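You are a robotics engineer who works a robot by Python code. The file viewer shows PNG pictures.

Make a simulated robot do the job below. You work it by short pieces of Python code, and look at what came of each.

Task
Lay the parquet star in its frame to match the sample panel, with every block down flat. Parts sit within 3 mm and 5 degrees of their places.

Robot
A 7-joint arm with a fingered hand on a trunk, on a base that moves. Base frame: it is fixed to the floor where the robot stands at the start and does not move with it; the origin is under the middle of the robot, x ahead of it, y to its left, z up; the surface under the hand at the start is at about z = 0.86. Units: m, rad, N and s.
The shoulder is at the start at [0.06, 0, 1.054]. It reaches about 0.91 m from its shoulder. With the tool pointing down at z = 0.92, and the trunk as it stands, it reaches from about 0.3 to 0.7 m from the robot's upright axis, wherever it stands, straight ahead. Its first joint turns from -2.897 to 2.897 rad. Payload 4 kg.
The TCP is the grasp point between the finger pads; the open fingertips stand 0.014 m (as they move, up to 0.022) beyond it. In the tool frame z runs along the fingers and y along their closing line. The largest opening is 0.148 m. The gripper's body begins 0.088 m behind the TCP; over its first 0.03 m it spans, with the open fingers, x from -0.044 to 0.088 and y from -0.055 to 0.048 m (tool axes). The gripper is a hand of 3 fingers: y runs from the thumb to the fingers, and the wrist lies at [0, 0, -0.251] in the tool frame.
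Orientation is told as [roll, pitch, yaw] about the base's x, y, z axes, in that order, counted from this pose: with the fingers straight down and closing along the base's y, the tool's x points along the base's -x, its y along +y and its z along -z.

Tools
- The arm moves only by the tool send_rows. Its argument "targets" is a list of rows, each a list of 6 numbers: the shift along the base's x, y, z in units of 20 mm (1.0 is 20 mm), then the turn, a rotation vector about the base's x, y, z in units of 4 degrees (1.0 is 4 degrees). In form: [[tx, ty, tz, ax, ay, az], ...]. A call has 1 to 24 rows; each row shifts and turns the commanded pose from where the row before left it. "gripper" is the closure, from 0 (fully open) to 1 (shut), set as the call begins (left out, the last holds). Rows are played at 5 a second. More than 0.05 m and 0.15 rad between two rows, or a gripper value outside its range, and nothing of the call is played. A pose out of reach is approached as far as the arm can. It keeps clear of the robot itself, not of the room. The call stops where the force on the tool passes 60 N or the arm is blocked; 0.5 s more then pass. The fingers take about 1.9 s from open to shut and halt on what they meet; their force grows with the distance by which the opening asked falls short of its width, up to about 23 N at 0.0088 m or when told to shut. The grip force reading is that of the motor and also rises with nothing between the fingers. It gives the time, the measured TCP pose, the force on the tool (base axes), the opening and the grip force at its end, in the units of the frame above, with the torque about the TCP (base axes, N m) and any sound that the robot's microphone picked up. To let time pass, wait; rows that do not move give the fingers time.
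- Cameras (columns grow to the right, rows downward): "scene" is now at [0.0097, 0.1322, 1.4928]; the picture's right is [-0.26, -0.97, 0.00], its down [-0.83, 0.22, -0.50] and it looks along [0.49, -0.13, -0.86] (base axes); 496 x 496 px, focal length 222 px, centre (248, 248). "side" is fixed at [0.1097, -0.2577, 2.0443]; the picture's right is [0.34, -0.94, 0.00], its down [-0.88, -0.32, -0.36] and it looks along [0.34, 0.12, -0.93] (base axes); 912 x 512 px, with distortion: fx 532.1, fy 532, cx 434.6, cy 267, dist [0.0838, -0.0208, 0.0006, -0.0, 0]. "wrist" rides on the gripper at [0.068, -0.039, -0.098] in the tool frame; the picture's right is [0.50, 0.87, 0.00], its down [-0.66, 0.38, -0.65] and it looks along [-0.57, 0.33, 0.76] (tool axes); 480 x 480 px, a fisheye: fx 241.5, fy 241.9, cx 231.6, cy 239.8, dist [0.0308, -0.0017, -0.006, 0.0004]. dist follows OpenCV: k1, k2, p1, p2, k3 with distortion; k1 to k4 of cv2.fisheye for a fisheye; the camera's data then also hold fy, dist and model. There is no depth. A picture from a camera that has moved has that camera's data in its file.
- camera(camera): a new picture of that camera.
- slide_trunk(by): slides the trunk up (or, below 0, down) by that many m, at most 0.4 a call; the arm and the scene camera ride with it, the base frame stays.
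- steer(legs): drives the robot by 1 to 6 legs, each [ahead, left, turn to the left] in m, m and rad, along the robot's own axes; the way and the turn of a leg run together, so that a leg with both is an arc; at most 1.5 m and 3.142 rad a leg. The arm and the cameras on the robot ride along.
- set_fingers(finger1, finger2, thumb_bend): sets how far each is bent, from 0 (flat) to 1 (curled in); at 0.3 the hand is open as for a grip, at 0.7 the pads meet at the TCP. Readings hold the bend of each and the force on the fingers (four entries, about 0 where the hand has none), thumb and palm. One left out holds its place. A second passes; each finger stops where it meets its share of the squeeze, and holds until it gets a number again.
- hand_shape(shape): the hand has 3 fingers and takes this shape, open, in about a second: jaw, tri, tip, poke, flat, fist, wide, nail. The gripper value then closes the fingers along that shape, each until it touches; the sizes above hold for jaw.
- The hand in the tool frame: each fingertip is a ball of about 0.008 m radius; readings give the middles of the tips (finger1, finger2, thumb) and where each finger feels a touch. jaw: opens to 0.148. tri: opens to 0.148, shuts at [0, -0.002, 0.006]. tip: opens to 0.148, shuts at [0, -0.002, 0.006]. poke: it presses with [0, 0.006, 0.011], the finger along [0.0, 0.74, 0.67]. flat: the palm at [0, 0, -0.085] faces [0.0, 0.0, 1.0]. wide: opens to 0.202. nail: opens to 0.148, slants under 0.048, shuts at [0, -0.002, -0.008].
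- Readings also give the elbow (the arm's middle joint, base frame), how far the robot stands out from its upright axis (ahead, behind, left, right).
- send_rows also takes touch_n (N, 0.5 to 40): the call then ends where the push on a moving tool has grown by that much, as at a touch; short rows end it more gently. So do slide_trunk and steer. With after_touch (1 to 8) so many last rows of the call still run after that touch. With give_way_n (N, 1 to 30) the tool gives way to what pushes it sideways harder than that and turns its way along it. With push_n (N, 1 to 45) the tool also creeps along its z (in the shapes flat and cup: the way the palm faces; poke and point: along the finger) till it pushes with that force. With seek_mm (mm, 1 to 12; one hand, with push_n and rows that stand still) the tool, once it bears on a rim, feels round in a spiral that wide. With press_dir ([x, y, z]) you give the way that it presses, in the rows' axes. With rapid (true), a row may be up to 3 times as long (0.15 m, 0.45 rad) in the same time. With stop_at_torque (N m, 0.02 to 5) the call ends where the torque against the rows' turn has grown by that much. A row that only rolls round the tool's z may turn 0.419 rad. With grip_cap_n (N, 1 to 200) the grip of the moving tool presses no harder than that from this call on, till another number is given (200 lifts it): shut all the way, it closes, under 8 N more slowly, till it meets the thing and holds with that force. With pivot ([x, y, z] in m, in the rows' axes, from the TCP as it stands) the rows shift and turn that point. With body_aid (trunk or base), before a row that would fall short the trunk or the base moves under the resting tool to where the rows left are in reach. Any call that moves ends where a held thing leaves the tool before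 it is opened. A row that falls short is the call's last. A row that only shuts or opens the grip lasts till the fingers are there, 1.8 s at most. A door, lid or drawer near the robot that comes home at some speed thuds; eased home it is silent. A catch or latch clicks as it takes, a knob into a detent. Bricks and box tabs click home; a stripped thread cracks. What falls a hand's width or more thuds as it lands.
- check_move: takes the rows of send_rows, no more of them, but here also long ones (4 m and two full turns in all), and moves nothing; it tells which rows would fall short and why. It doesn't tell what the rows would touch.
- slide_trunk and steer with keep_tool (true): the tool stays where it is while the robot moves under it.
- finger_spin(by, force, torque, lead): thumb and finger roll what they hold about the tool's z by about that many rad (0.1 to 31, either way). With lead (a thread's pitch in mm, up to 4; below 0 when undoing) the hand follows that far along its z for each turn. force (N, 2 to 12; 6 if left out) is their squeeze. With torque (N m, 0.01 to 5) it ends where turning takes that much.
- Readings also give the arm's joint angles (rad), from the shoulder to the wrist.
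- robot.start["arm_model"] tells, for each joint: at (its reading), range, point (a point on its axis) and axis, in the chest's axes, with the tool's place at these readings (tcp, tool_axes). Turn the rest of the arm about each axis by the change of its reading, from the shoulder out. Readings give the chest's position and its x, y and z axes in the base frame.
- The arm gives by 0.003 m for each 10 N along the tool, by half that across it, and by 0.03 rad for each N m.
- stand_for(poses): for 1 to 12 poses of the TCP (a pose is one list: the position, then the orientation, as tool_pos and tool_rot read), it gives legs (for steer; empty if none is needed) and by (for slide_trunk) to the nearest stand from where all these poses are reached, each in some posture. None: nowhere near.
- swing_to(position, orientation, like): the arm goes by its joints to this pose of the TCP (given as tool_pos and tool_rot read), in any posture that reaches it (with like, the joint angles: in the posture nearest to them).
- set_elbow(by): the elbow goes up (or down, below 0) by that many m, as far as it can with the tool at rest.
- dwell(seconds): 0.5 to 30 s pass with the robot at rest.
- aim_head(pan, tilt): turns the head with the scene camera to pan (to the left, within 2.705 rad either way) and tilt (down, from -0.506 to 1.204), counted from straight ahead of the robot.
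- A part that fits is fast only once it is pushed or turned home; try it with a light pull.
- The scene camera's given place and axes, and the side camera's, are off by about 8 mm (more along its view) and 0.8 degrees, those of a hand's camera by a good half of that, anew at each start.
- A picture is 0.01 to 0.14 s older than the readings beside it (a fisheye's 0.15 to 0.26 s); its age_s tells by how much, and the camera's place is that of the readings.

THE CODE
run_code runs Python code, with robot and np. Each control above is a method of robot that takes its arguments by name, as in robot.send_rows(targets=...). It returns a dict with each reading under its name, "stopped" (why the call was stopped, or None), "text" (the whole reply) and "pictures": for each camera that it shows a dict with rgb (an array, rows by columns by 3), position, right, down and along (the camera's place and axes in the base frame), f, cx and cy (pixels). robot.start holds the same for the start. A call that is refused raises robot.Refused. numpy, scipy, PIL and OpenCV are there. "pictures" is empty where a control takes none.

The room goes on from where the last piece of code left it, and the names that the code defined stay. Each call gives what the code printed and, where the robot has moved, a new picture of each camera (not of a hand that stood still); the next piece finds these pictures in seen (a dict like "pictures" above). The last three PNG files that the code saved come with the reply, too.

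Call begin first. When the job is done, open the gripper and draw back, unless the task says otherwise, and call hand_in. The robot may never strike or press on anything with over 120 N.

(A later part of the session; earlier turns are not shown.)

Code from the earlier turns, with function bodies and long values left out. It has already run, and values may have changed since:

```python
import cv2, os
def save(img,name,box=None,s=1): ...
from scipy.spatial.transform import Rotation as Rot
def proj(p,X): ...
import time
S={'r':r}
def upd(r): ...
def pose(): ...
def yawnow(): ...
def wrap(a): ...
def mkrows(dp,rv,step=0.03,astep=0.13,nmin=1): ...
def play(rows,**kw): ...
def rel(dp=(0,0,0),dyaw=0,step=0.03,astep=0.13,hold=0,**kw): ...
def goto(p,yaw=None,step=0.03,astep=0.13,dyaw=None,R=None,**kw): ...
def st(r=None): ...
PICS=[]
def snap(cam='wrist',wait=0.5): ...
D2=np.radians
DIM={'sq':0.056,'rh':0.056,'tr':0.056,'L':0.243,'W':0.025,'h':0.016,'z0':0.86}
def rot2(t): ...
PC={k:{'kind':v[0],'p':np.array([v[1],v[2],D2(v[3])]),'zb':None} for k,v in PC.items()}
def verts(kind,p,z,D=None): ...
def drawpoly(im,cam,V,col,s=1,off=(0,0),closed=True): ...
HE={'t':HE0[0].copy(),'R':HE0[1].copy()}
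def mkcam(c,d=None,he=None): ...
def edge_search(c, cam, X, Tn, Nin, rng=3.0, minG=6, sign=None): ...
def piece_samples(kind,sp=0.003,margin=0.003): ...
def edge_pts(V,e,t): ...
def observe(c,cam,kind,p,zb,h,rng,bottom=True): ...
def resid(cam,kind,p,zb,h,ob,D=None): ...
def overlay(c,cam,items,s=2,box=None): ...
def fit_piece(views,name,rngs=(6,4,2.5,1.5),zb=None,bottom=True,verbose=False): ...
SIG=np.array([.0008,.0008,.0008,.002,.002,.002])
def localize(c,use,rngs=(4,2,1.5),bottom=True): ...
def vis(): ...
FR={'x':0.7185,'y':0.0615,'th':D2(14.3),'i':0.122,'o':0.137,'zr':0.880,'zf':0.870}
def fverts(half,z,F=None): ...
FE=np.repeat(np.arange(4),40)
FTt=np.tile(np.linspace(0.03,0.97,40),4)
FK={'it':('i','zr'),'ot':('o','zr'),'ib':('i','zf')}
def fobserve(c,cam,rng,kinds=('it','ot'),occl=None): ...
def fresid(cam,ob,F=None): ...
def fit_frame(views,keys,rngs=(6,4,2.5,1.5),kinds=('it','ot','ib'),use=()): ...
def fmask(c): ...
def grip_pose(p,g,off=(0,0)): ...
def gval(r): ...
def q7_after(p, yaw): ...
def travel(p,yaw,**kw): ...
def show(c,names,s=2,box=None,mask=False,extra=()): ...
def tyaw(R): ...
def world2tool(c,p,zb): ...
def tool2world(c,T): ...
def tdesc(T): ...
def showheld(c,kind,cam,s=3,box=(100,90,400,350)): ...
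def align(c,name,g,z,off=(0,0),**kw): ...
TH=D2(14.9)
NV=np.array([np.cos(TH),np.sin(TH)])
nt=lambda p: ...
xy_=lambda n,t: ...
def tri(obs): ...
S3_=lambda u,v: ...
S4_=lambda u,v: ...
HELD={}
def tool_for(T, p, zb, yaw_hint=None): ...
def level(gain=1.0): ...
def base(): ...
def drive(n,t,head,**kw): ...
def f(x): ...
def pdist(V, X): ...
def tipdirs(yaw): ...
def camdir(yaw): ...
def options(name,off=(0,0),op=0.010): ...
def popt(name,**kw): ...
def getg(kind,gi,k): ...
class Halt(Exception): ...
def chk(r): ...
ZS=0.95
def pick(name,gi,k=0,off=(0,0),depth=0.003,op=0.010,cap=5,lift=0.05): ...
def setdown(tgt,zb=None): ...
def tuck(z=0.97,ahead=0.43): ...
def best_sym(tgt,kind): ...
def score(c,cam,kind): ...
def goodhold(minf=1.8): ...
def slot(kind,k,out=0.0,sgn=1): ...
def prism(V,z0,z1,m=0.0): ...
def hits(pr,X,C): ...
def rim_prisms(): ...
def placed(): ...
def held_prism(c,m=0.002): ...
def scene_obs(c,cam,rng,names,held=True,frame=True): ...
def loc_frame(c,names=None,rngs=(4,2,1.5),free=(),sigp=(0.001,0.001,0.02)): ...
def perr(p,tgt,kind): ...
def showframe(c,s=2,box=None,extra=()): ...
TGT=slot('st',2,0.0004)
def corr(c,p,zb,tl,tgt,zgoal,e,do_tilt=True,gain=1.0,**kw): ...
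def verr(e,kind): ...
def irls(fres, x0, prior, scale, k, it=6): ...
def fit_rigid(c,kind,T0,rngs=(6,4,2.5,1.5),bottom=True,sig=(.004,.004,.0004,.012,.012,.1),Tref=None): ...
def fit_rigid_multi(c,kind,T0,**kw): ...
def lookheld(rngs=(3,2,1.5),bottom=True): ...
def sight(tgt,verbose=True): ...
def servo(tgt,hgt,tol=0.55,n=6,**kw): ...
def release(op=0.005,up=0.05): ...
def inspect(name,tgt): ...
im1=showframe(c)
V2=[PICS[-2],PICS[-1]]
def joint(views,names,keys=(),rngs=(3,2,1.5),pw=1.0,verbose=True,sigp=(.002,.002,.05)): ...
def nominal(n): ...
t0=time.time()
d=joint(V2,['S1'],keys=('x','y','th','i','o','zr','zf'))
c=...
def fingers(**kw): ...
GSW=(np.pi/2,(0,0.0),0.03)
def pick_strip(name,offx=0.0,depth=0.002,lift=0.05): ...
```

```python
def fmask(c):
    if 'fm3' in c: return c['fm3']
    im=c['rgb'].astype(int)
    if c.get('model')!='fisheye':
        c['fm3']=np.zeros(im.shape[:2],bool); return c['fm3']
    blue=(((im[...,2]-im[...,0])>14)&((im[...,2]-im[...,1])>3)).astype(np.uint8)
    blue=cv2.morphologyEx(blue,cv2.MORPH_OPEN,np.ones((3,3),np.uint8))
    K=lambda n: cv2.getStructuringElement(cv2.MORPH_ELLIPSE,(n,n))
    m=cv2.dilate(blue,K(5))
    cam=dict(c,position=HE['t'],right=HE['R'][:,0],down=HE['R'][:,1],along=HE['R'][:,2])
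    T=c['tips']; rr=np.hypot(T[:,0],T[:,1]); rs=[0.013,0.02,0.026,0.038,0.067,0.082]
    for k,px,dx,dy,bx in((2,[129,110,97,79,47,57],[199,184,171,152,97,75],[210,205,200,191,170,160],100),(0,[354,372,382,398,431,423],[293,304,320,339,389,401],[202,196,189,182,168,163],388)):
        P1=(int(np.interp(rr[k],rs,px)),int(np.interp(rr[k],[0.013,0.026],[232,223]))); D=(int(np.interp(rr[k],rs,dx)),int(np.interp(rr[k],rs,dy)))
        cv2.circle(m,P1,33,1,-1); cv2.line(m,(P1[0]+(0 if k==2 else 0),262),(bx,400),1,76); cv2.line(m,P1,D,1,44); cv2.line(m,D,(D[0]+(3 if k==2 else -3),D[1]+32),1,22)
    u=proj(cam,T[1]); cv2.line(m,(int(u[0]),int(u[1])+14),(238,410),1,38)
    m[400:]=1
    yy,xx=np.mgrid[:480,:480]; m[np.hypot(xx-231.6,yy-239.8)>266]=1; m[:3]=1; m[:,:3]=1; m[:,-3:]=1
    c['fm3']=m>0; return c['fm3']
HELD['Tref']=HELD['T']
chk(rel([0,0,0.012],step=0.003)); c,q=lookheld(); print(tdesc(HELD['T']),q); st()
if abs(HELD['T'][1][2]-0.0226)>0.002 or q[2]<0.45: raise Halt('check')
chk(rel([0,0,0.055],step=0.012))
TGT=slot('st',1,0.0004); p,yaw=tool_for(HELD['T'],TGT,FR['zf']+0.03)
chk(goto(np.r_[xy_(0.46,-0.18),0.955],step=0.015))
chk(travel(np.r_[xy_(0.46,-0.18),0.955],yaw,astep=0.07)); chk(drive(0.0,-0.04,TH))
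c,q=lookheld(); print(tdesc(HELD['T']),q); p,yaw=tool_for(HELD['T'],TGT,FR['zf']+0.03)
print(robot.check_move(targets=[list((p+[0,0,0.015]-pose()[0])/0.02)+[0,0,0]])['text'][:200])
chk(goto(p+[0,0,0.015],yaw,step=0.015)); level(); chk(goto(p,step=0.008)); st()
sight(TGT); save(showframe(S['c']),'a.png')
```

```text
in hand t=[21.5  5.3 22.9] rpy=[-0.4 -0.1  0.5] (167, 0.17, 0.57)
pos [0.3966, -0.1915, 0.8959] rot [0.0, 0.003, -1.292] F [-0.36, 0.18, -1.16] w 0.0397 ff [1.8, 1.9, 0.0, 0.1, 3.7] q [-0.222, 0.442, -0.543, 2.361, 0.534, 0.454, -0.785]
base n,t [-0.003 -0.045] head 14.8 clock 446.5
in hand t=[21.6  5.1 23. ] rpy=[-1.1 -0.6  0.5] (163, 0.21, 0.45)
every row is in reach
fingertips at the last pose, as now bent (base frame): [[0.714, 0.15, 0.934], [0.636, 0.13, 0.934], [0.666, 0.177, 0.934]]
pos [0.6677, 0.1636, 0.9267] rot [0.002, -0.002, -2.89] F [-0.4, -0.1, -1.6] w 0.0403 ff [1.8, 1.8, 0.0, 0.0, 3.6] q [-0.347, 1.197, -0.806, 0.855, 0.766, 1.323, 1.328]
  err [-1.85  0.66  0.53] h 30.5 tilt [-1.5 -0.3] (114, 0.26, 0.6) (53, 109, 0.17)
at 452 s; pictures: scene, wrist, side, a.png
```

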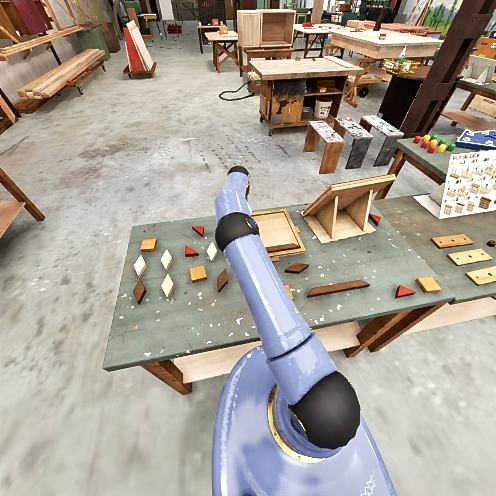

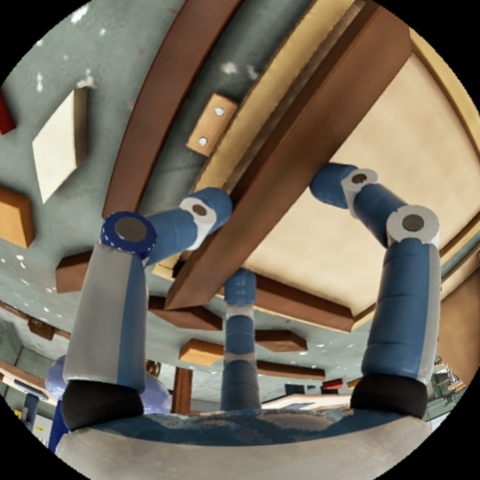

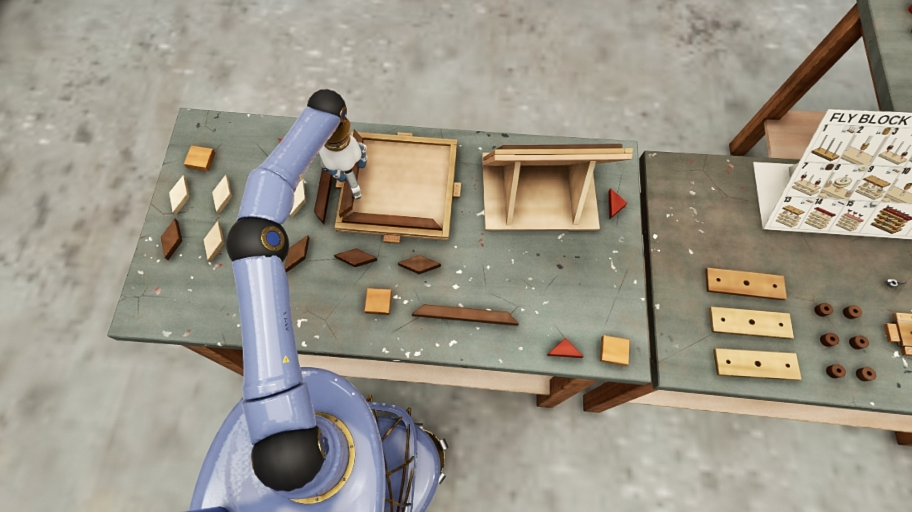

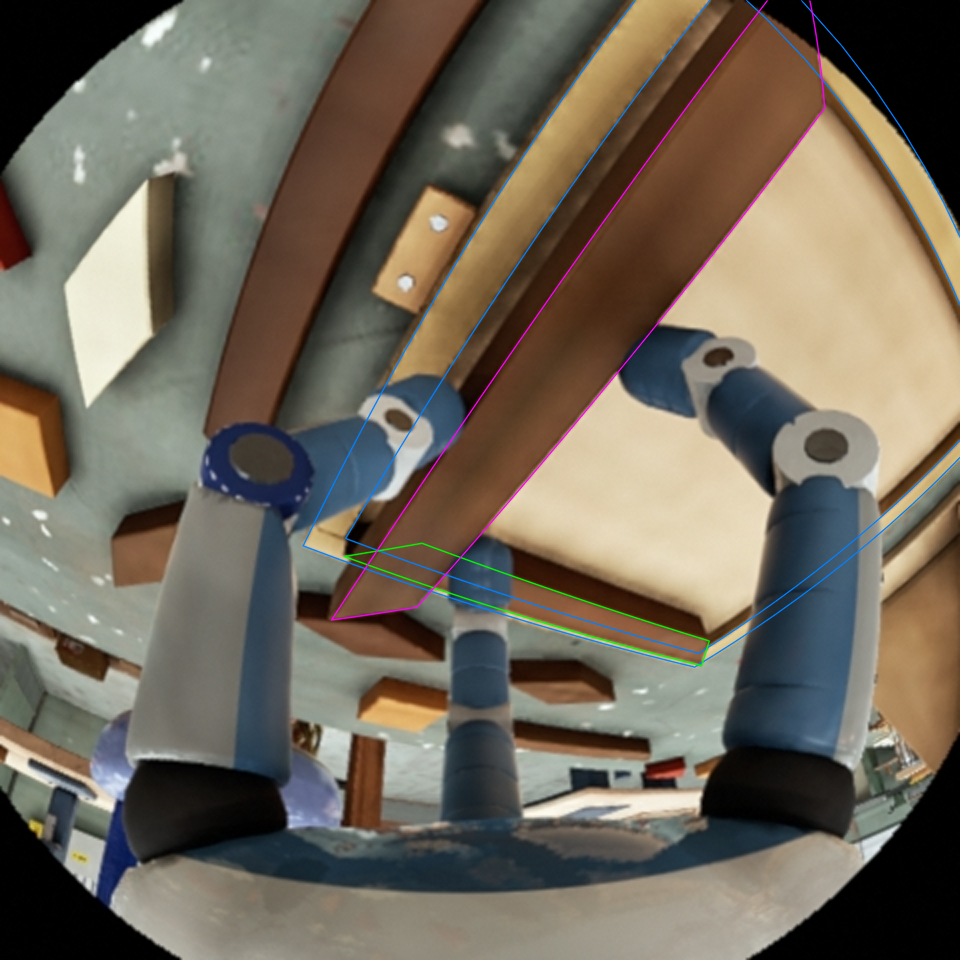

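```python
c=S['c']; i0=c['id']
def camofT(c,T):
    Rc=T[0].T@HE['R']; return dict(c,position=T[0].T@(HE['t']-T[1]),right=Rc[:,0],down=Rc[:,1],along=Rc[:,2])
def dots(im,ob_m,s,off,col):
    for m in ob_m: u=(m+0.5-off)*s-0.5; cv2.circle(im,(int(round(u[0])),int(round(u[1]))),2,col,-1)
ims=[]
for p in(PICS[i0-2],c):
    T,q,cm=fit_rigid(p,'st',HELD['Tref'],(3,2,1.5),bottom=p is not c); print(tdesc(T),q)
    ob=observe(p,cm,'st',np.zeros(3),0,DIM['h'],1.5,p is not c); r_=resid(cm,'st',np.zeros(3),0,DIM['h'],ob)
    for e in range(4): print(e,(ob[0]==e).sum(),r_[(ob[0]==e)&(ob[2]==1)].round(1)[::3])
    row=[]
    for box in((340,0,440,100),(150,230,250,330)):
        im=overlay(p,cm,[],5,box); dots(im,ob[3],5,np.array(box[:2]),(0,255,255)); drawpoly(im,cm,verts('st',np.zeros(3),DIM['h']),(255,0,255),5,box[:2]); row.append(im)
    ims.append(np.hstack(row))
save(np.hstack(ims),'a.png')
```

```text
in hand t=[21.5  5.3 22.9] rpy=[-0.4 -0.1  0.5] (167, 0.17)
0 110 [ 0.5  0.4  0.3  0.1 -0.1 -0.2 -0.1 -0.3 -0.1 -0.2  0.2 -0.8 -0.3 -0.2 -0.1  0.1  0.1 -0.6 -0.2]
1 11 [-0.2 -0.1  0.2 -0.1]
2 47 [-1.  -0.2 -0.4 -0.2 -0.1 -0.2 -0.3 -0.2 -0.2  0.2  0.3 -0.2 -1.2  0.1 -0.1  0.1]
3 0 []
in hand t=[20.6  5.1 23.2] rpy=[-1.7 -0.2  1. ] (116, 0.24)
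0 56 [-0.2 -0.4 -0.2 -0.3 -0.4 -0.3 -0.1 -0.2 -0.2  0.2 -1.2 -1.1  0.6 -0.2 -0.6 -0.5 -0.2 -0.4 -0.5]
1 11 [-0.4 -0.   0.   0.3]
2 47 [-0.5 -0.5 -0.3 -0.4 -0.3 -0.3 -0.4 -0.2 -0.3 -0.3 -0.3 -0.2 -0.1 -0.1 -0.1 -0. ]
3 0 []
at 452 s; pictures: a.png
```

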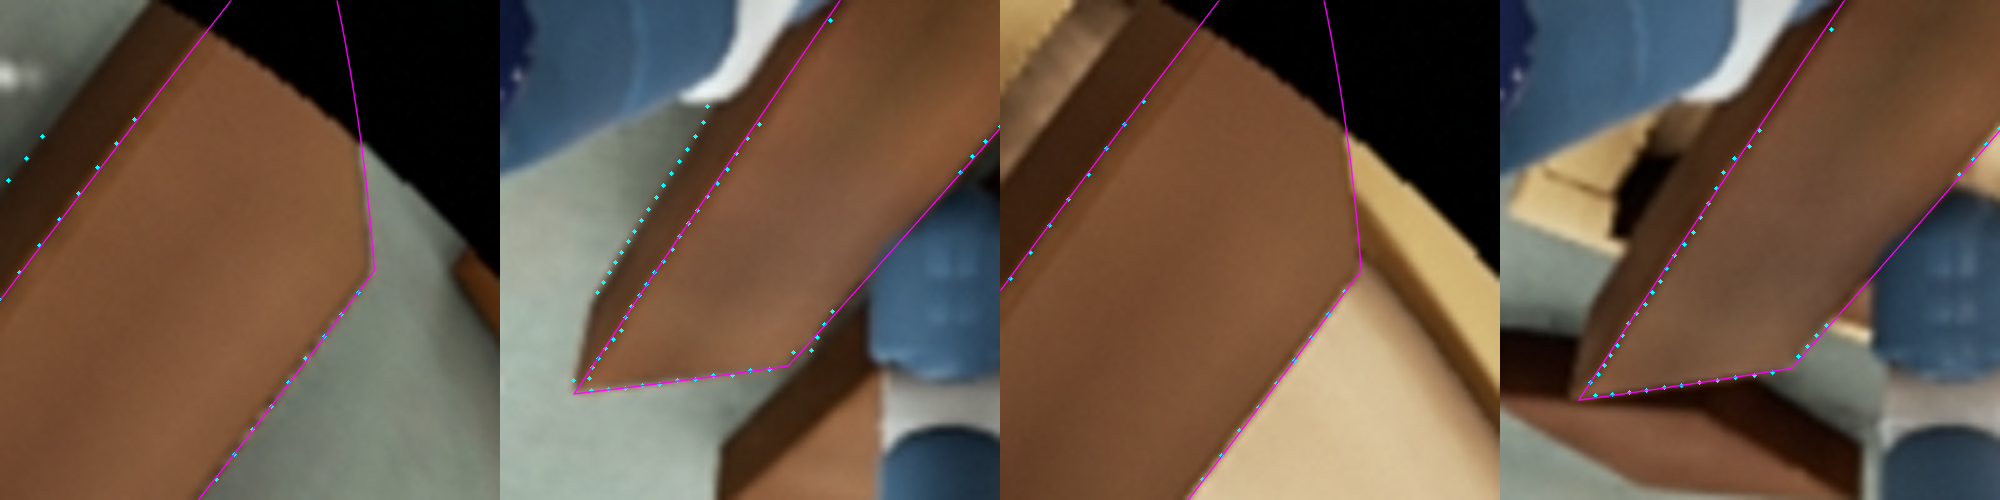

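```python
def observe(c,cam,kind,p,zb,h,rng,bottom=True):
    e,t=piece_samples(kind,sp=0.0025,margin=0.0025); obs=[]
    Xt,T,N=edge_pts(verts(kind,p,zb+h),e,t); Xb=Xt-[0,0,h]
    face=((cam['position']-Xt)*-N).sum(1)>0
    ut=proj(cam,Xt); tg=proj(cam,Xt+T*1e-4)-ut; tg/=np.linalg.norm(tg,axis=1)[:,None]
    db=proj(cam,Xb)-ut; wid=np.abs(db[:,0]*tg[:,1]-db[:,1]*tg[:,0])
    front=((Xt-cam['position'])@cam['along'])/np.linalg.norm(Xt-cam['position'],axis=1)>0.4
    m,n,ok,g=edge_search(c,cam,Xt,T,N,rng); m2,n2,ok2,g2=edge_search(c,cam,Xt,T,N,rng,sign=[1,0.8,0.6],minG=4)
    sg=face&(wid>3.5); m[sg]=m2[sg]; ok[sg]=ok2[sg]
    ok&=front&~(face&(wid<3.5)&(wid>0.5))
    obs.append((e[ok],t[ok],np.ones(ok.sum()),m[ok],n[ok]))
    if bottom:
        m,n,ok,g=edge_search(c,cam,Xb,T,N,rng); ok&=front&face&(wid>4)
        obs.append((e[ok],t[ok],np.zeros(ok.sum()),m[ok],n[ok]))
    return [np.concatenate(x) for x in zip(*obs)]
def fit_rigid(c,kind,T0,rngs=(6,4,2.5,1.5),bottom=True,sig=(.004,.004,.0003,.008,.008,.1),Tref=None):
    Tref=Tref or T0; h=DIM['h']; ctr=np.array([0,0,h]); Z=np.zeros(3)
    def app(x):
        R2=Rot.from_rotvec(x[3:6]).as_matrix()@Tref[0]; return R2,Tref[1]+Tref[0]@ctr+x[:3]-R2@ctr
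    x=np.r_[T0[1]+T0[0]@ctr-Tref[1]-Tref[0]@ctr,Rot.from_matrix(T0[0]@Tref[0].T).as_rotvec(),0]
    for i,rng in enumerate(rngs):
        ob=observe(c,camofT(c,app(x)),kind,Z,0,h,rng,bottom and rng<3.5)
        sg=np.r_[sig,0.15]*([1,1,.3,.2,.2,1,.3] if rng>3.5 else 1)
        x,r_=irls(lambda x:resid(camofT(c,app(x)),kind,Z,0,h,ob)-x[6],x,lambda x:x/sg,np.array([.001]*3+[.02]*3+[1]),max(0.4,rng/3))
    return app(x),(len(r_),round(float(np.median(np.abs(r_))),2) if len(r_) else 9),camofT(c,app(x))
def off_t(tgt,dn=0,dt=0): return np.r_[tgt[:2]+rot2(FR['th'])@[dn/1000,dt/1000],tgt[2]]
TA=off_t(slot('st',1),0.2,-0.1)
print(servo(TA,0.0215,tol=0.55)); print(tdesc(HELD['T'])); im1=showframe(S['c'])
for dz in(-0.007,-0.006):
    r=play(mkrows([0,0,dz],[0,0,0],0.0015),touch_n=2.5); st(); sight(TA)
    if r['stopped']: break
save(np.hstack([im1,showframe(S['c'])]),'a.png')
```

```text
err [-2.79  0.99  0.56] h 30.9 tilt [-0.7 -0.2] (140, 0.17, 0.58) (54, 108, 0.15)
  err [ 0.39 -1.2  -0.05] h 21.2 tilt [-0.9 -0.4] (140, 0.18, 0.58) (41, 110, 0.22)
  err [-0.48  0.46 -0.05] h 21.8 tilt [-0.8 -0.4] (141, 0.17, 0.56) (42, 111, 0.22)
  err [ 0.14 -1.02 -0.02] h 21.0 tilt [-0.8 -0.4] (140, 0.19, 0.57) (41, 109, 0.22)
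  err [ 0.1   0.7  -0.05] h 21.9 tilt [-0.8 -0.4] (140, 0.18, 0.59) (42, 110, 0.22)
  err [ 0.04  0.72 -0.07] h 21.9 tilt [-0.8 -0.4] (140, 0.18, 0.58) (42, 110, 0.21)
False
in hand t=[20.3  5.1 22.9] rpy=[-0.8 -0.3  0.9]
pos [0.6703, 0.1628, 0.9101] rot [0.002, -0.002, -2.899] F [1.0, 0.1, -0.5] w 0.0403 ff [1.8, 1.7, 0.0, 0.0, 3.6] q [-0.347, 1.241, -0.836, 0.838, 0.81, 1.314, 1.328]
  err [ 0.24 -0.51 -0.03] h 14.7 tilt [-0.7 -0.4] (141, 0.18, 0.55) (39, 110, 0.23)
pos [0.6705, 0.1635, 0.9056] rot [0.002, 0.0, -2.899] F [0.5, -1.0, 0.2] w 0.0402 ff [2.1, 1.9, 0.1, 0.0, 3.8] q [-0.349, 1.244, -0.831, 0.848, 0.812, 1.3, 1.325]
  err [ 1.73 -0.38 -0.38] h 9.5 tilt [-0.7  0.2] (136, 0.2, 0.53) (41, 109, 0.2)
at 461 s; pictures: scene, wrist, side, a.png
```

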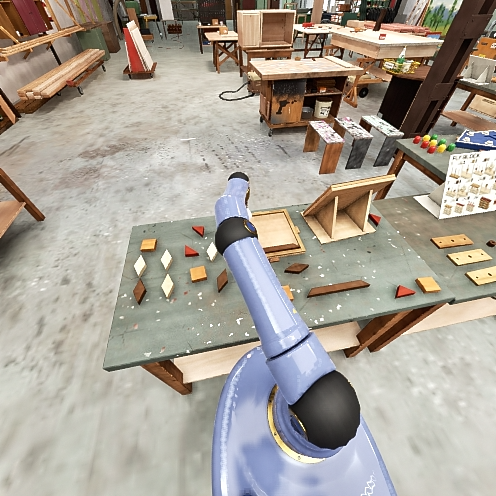

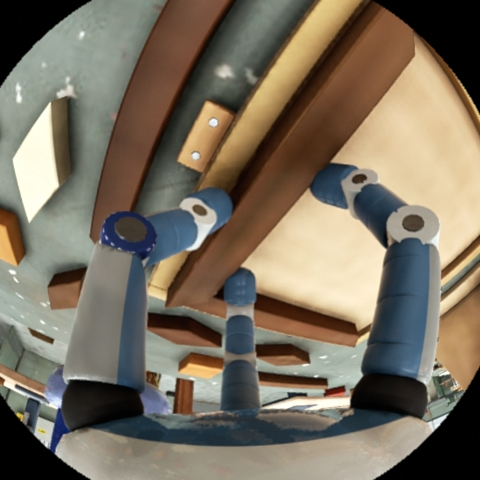

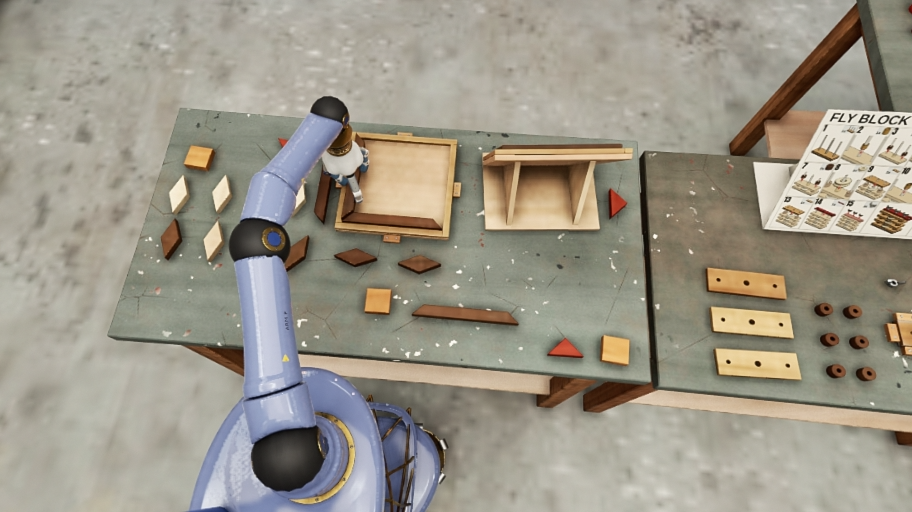

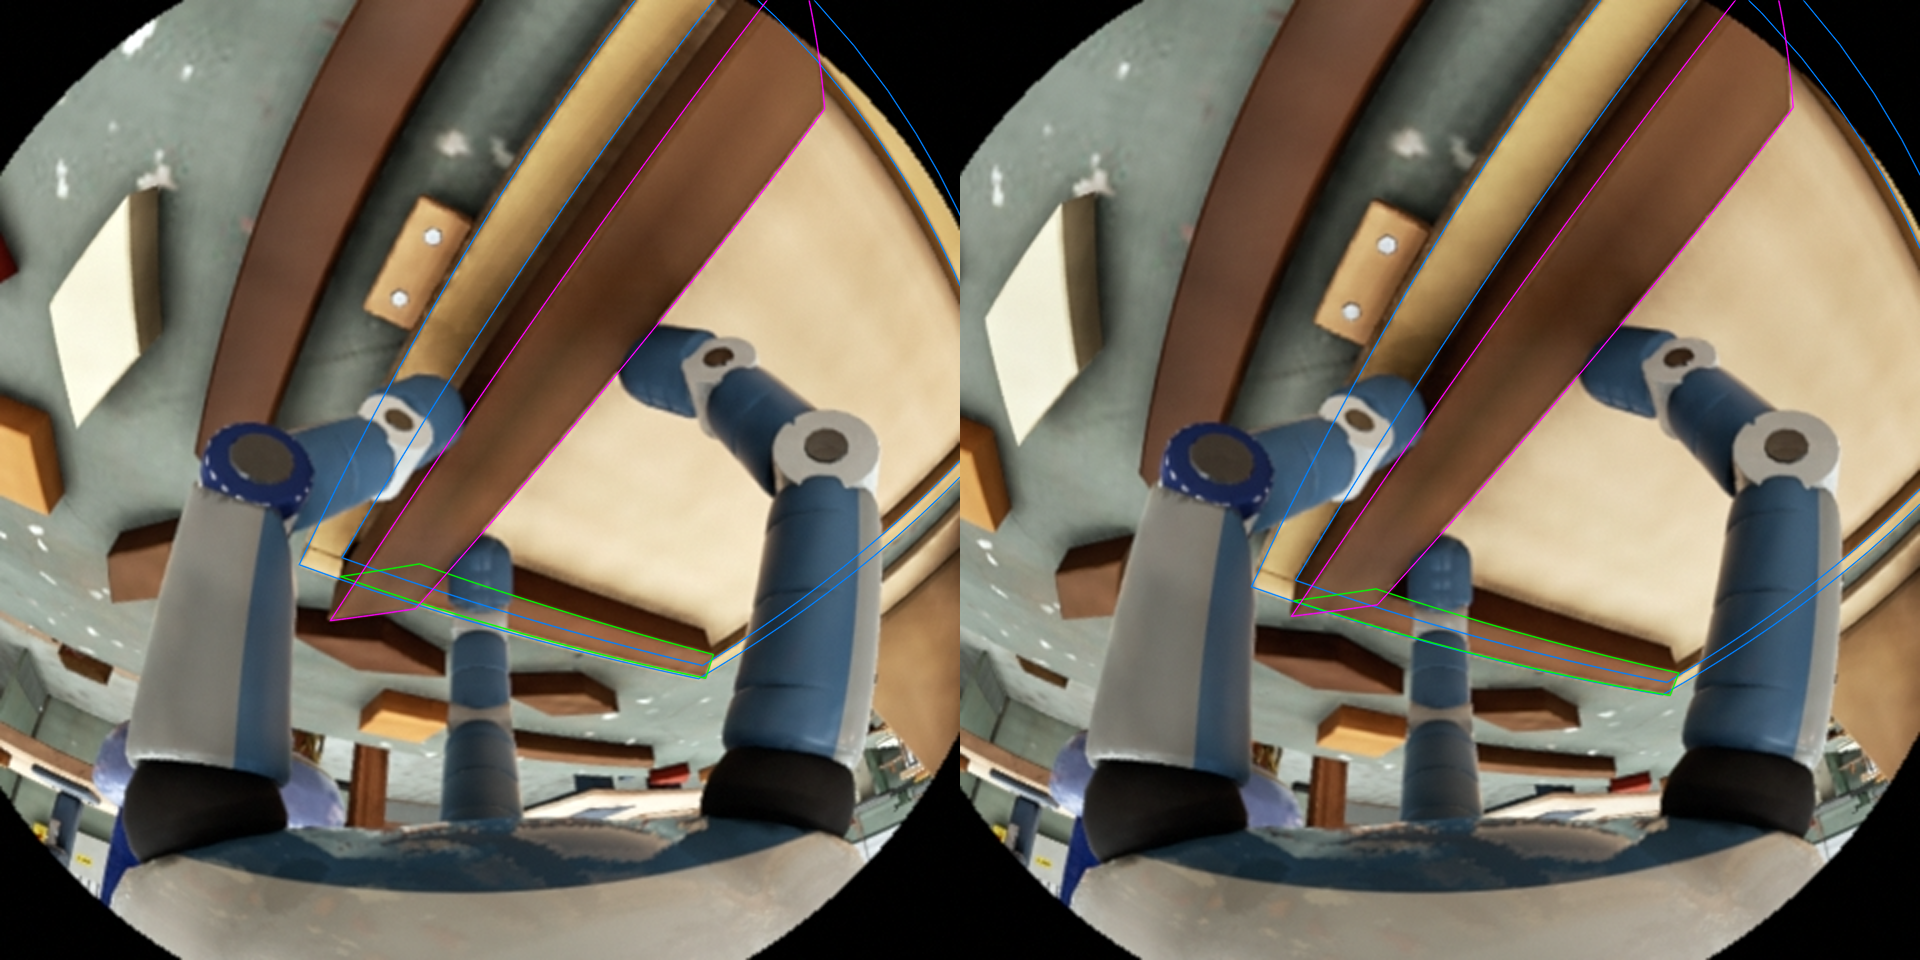

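```python
TB=off_t(slot('st',1),0.0,0.1)
print(servo(TB,0.0095,tol=0.7,n=4)); st()
r=play(mkrows([0,0,-0.0065],[0,0,0],0.0013),touch_n=2.5); st(); c,p,zb,tl,e=sight(TB)
save(showframe(S['c']),'a.png')
```

```text
err [ 1.8  -0.6  -0.35] h 9.5 tilt [-0.7  0.2] (134, 0.23, 0.55) (41, 109, 0.2)
  err [-0.93  0.5  -0.25] h 9.6 tilt [-0.8 -0.2] (137, 0.19, 0.52) (42, 106, 0.25)
  err [ 0.27 -0.35  0.26] h 9.0 tilt [-0.8 -0.2] (139, 0.18, 0.55) (41, 112, 0.2)
  err [-0.48  0.68  0.27] h 9.6 tilt [-0.8 -0.3] (135, 0.18, 0.55) (42, 111, 0.22)
False
pos [0.6685, 0.1641, 0.9055] rot [0.003, -0.003, -2.891] F [-0.32, -0.05, -0.43] w 0.0402 ff [1.9, 1.8, 0.0, 0.1, 3.6] q [-0.353, 1.241, -0.829, 0.857, 0.808, 1.299, 1.314]
pos [0.6711, 0.1646, 0.8989] rot [0.003, -0.003, -2.891] F [0.0, 0.0, -1.3] w 0.0402 ff [1.8, 1.9, 0.1, 0.0, 3.5] q [-0.351, 1.251, -0.826, 0.852, 0.81, 1.29, 1.316]
  err [1.04 0.82 0.35] h 2.9 tilt [-0.6 -0.3] (136, 0.15, 0.58) (15, 110, 0.08)
at 467 s; pictures: scene, wrist, side, a.png
```

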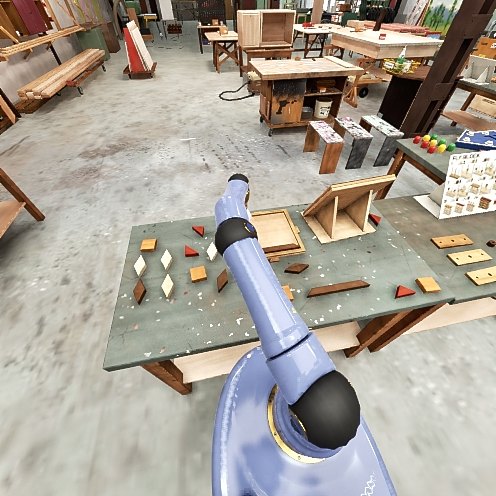

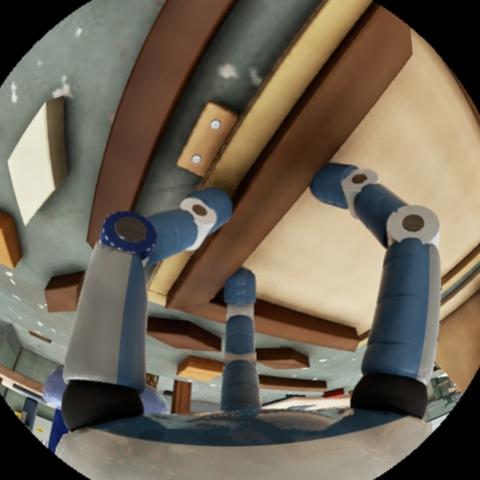

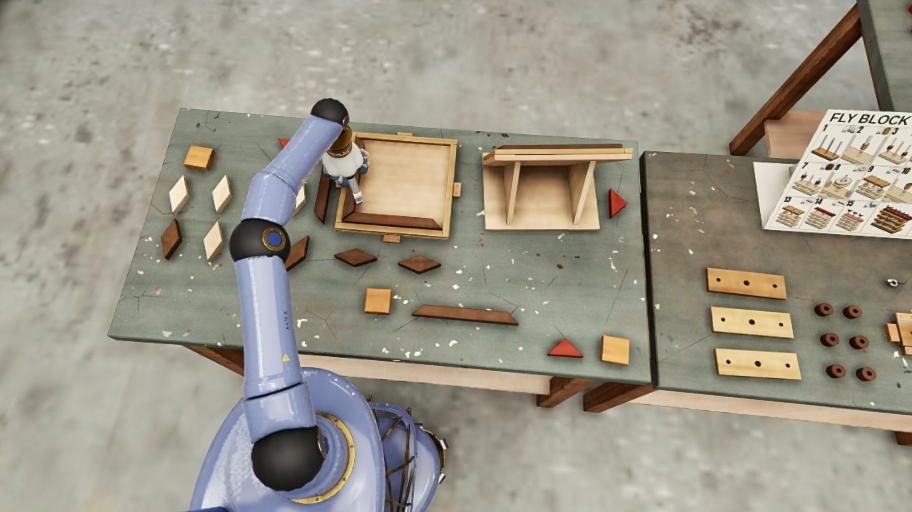

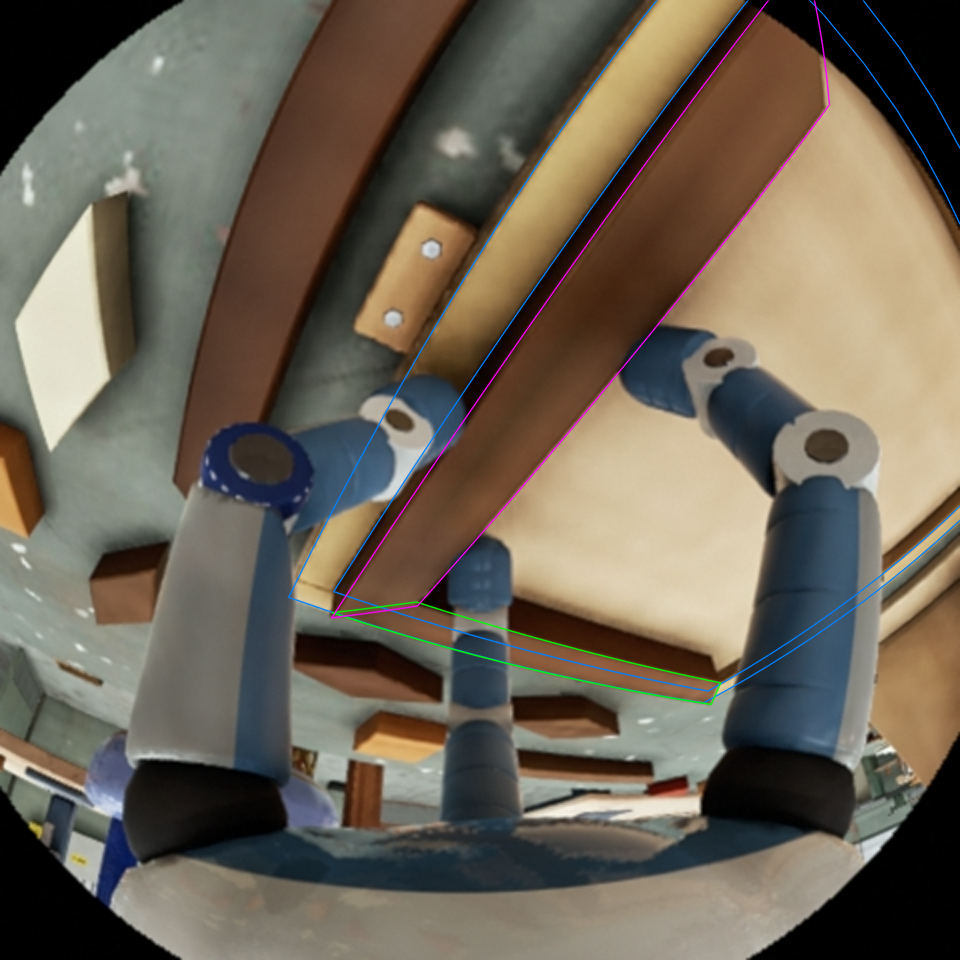

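```python
def fobserve(c,cam,rng,kinds=('it','ot'),occl=None):
    out={}
    for k in kinds:
        X,T,N=edge_pts(fverts(FR[FK[k][0]],FR[FK[k][1]]),FE,FTt)
        sign={'it':[-1,-1,-1],'ot':[1,0.4,-0.7],'ib':[1,1,1]}[k]
        m,n,ok,g=edge_search(c,cam,X,T,N,rng,sign=sign)
        v=cam['position']-X; dist=np.linalg.norm(v,axis=1); inward=(v*N).sum(1)/v[:,2]
        if k=='it': ok&=(inward>0.15)|(g>18)
        if k=='ib': ok&=inward>0.35
        if k=='ot':
            m2,n2,ok2,g2=edge_search(c,cam,X,T,N,rng,sign=[1,1,0.6]); o=inward<-0.12; m[o]=m2[o]; ok[o]=ok2[o]&(g2[o]>12); ok&=o|(inward>-0.02)
        ok&=(-v@cam['along'])/dist>0.4
        if occl is not None: ok&=~occl(X,cam)
        out[k]=(FE[ok],FTt[ok],m[ok],n[ok])
    return out
def release_strip(up=0.05):
    name=HELD['name']; c=S['c']; pw,zb,tl=tool2world(c,HELD['T'])
    fingers(thumb_bend=0.625); fingers(finger1=0.47,finger2=0.47); HELD.clear()
    PC[name]['p']=pw; PC[name]['zb']=FR['zf']
    chk(rel([0,0,0.012],step=0.004)); chk(rel([0,0,up-0.012],step=0.01))
def survey(poses,names=None,keys=()):
    vs=[]
    for n,t,z,cd in poses:
        yaw=wrap(D2(cd)+TH-np.arctan2(-0.041,-0.0623)); chk(travel(np.r_[xy_(n,t),z],yaw,gripper=0.0)); c=snap(); vs.append(c); loc_frame(c,[])
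    joint(vs,names or placed(),keys); S['c']=vs[-1]; return vs
release_strip(0.04); PC['S2']['slot']=('st',1,1)
c=inspect('S2',nominal('S2'))
vs=survey([(0.66,-0.07,0.955,10),(0.66,-0.08,0.955,-70),(0.66,-0.08,0.955,170)])
save(np.hstack([showframe(vs[0]),showframe(vs[2])]),'a.png')
```

```text
S2 lies at [1.18 1.07 0.08] free fit: h 0.1 tilt [-0.5  1.3] (83, 280, 0.14) (170, 0.08)
  med 0.137 1166 S1[-0.1 -0.9  0. ] S2[ 1.2  0.3 -0.1]
at 484 s; pictures: scene, wrist, side, a.png
```

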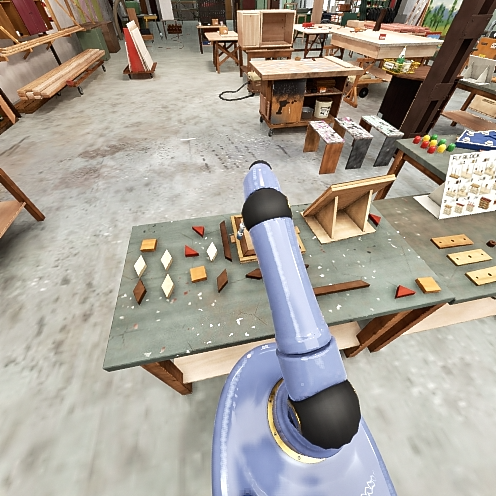

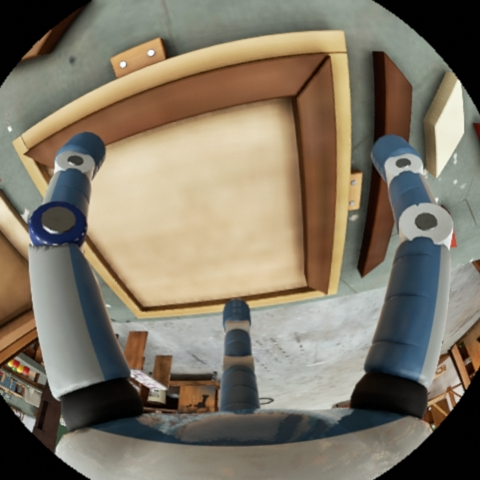

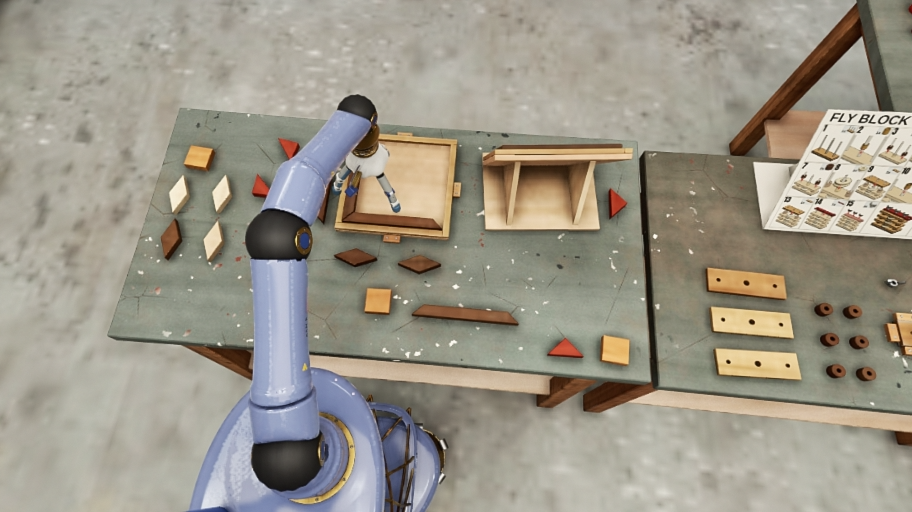

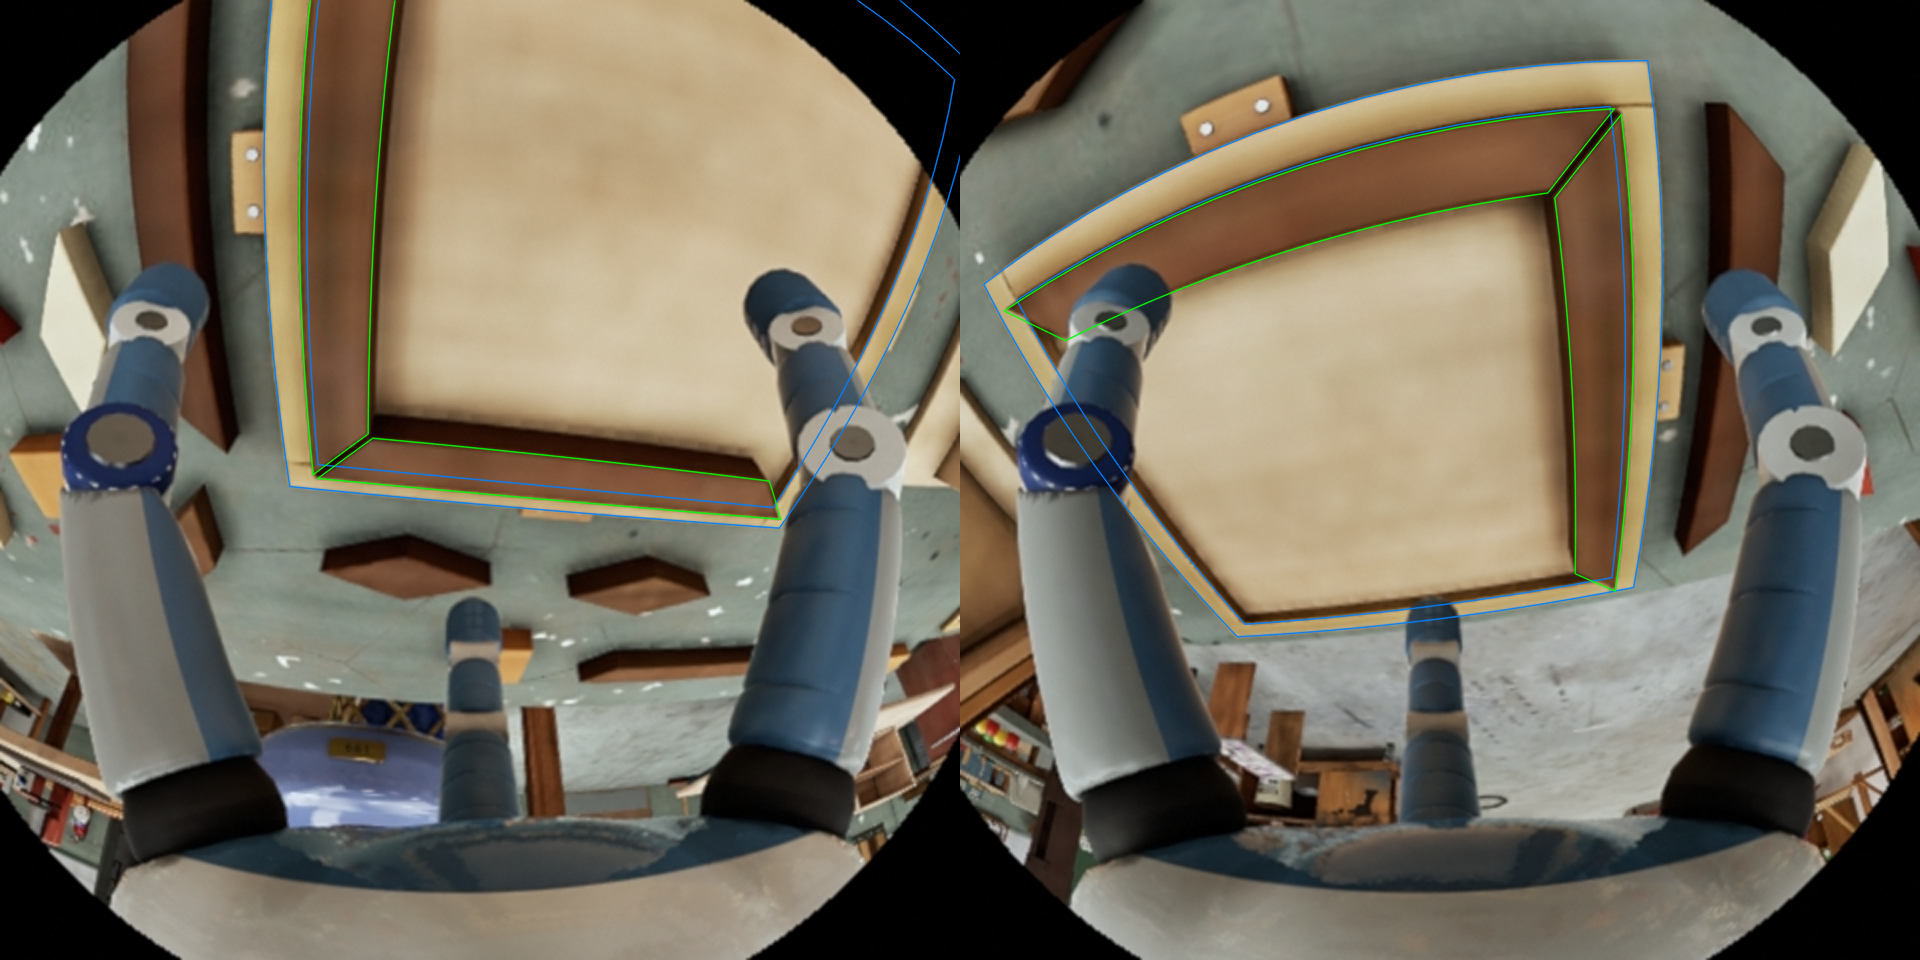

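```python
def fz(t=0.6):
    r=upd(robot.dwell(seconds=t)); return np.array(r['mean force'])
def press_on(xy,yaw,ztop,force=2.5,g=0.92):
    if pose()[0][2]<0.93: chk(goto(np.r_[pose()[0][:2],0.935]))
    chk(travel(np.r_[xy,0.935],yaw,gripper=g)); level()
    c=snap(); loc_frame(c); cam=mkcam(c); f0=fz()[2]
    chk(rel(np.r_[xy-cam['tp'][:2],ztop+0.014+0.005-cam['tp'][2]],step=0.008))
    play(mkrows([0,0,-0.009],[0,0,0],0.001),touch_n=2)
    for i in range(6):
        f=fz()[2]-f0
        if f>force*0.75: break
        rel([0,0,-0.0006])
    print('  pressing %.1f N'%f,np.array(S['r']['finger forces'])[[0,1,4]],'z',S['r']['tool_pos'][2]); return f0
def measure(name,others=()):
    c=snap(); S['c']=c; q=loc_frame(c,free=[name]+list(others),rngs=(3,2,1.5),sigp=(.002,.002,.05)); return c,q
def drag(name,tgt,at=(0,0),camd=None,force=2.5,tol=0.35,n=6,rot=True,g=0.92,others=()):
    pc=PC[name]; kind=pc['kind']; xy=pc['p'][:2]+rot2(pc['p'][2])@at
    yaw=yawnow() if camd is None else wrap(D2(camd)+TH-np.arctan2(-0.041,-0.0623))
    f0=press_on(xy,yaw,FR['zf']+DIM['h'],force,g)
    for i in range(n):
        c,q=measure(name,others); e=perr(pc['p'],tgt,kind); f=S['r']['mean force']
        print('  drag',name,e.round(2),q,'F',f)
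        if not rot: e[2]=0
        if verr(e,kind)<tol or i==n-1: break
        dp=-rot2(FR['th'])@e[:2]/1000; da=-D2(e[2]); tp=mkcam(c)['tp'][:2]; dp=dp+(rot2(da)-np.eye(2))@(tp-pc['p'][:2])
        dz=-0.0004 if f[2]-f0<force*0.6 else (0.0004 if f[2]-f0>force*2 else 0)
        gn=0.8; rel(np.r_[dp*gn,dz],da*gn,step=0.001)
    rel([0,0,0.005],step=0.002); rel([0,0,0.025],step=0.01)
    c,q=measure(name,others); print('  now',name,perr(pc['p'],tgt,kind).round(2),q)
drag('S1',off_t(nominal('S1'),-0.3,0.2),camd=30,rot=False)
im1=showframe(S['c'])
drag('S2',off_t(nominal('S2'),-0.2,0.3),at=(0.03,0),camd=-90,rot=False)
save(np.hstack([im1,showframe(S['c'])]),'a.png')
```

```text
STOPPED: stopped in row 5: the force on the tool changed by as much as was asked; the commanded pose now lies on the row's line, as far along as the tool got
  pressing 1.9 N [0.  0.  1.9] z 0.9071
  drag S1 [-0.1  -1.35  0.14] (60, 122, 0.13) F [-0.02, -0.27, 1.73]
  drag S1 [-0.09 -1.33  0.13] (60, 123, 0.13) F [-0.3, 0.3, 2.65]
  drag S1 [-0.11 -1.36  0.13] (60, 121, 0.14) F [0.44, -0.97, 0.83]
  drag S1 [-0.09 -1.28  0.15] (60, 122, 0.14) F [0.51, -0.45, 3.02]
  drag S1 [-0.1  -1.12  0.14] (60, 121, 0.13) F [0.43, -0.87, 3.52]
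  drag S1 [-0.08 -0.98  0.15] (59, 121, 0.15) F [0.33, -0.88, 3.26]
  now S1 [-0.24 -1.   -0.05] (67, 139, 0.11)
STOPPED: stopped in row 7: the force on the tool changed by as much as was asked; the commanded pose now lies on the row's line, as far along as the tool got
  pressing 2.1 N [0.  0.  2.3] z 0.9074
  drag S2 [ 0.36 -0.2   0.08] (46, 114, 0.13) F [-0.23, -0.22, 2.03]
  drag S2 [-0.04 -0.23  0.1 ] (46, 112, 0.15) F [-0.79, -0.9, 2.16]
  now S2 [ 1.09 -0.09  0.06] (59, 178, 0.11)
at 519 s; pictures: scene, wrist, side, a.png
```

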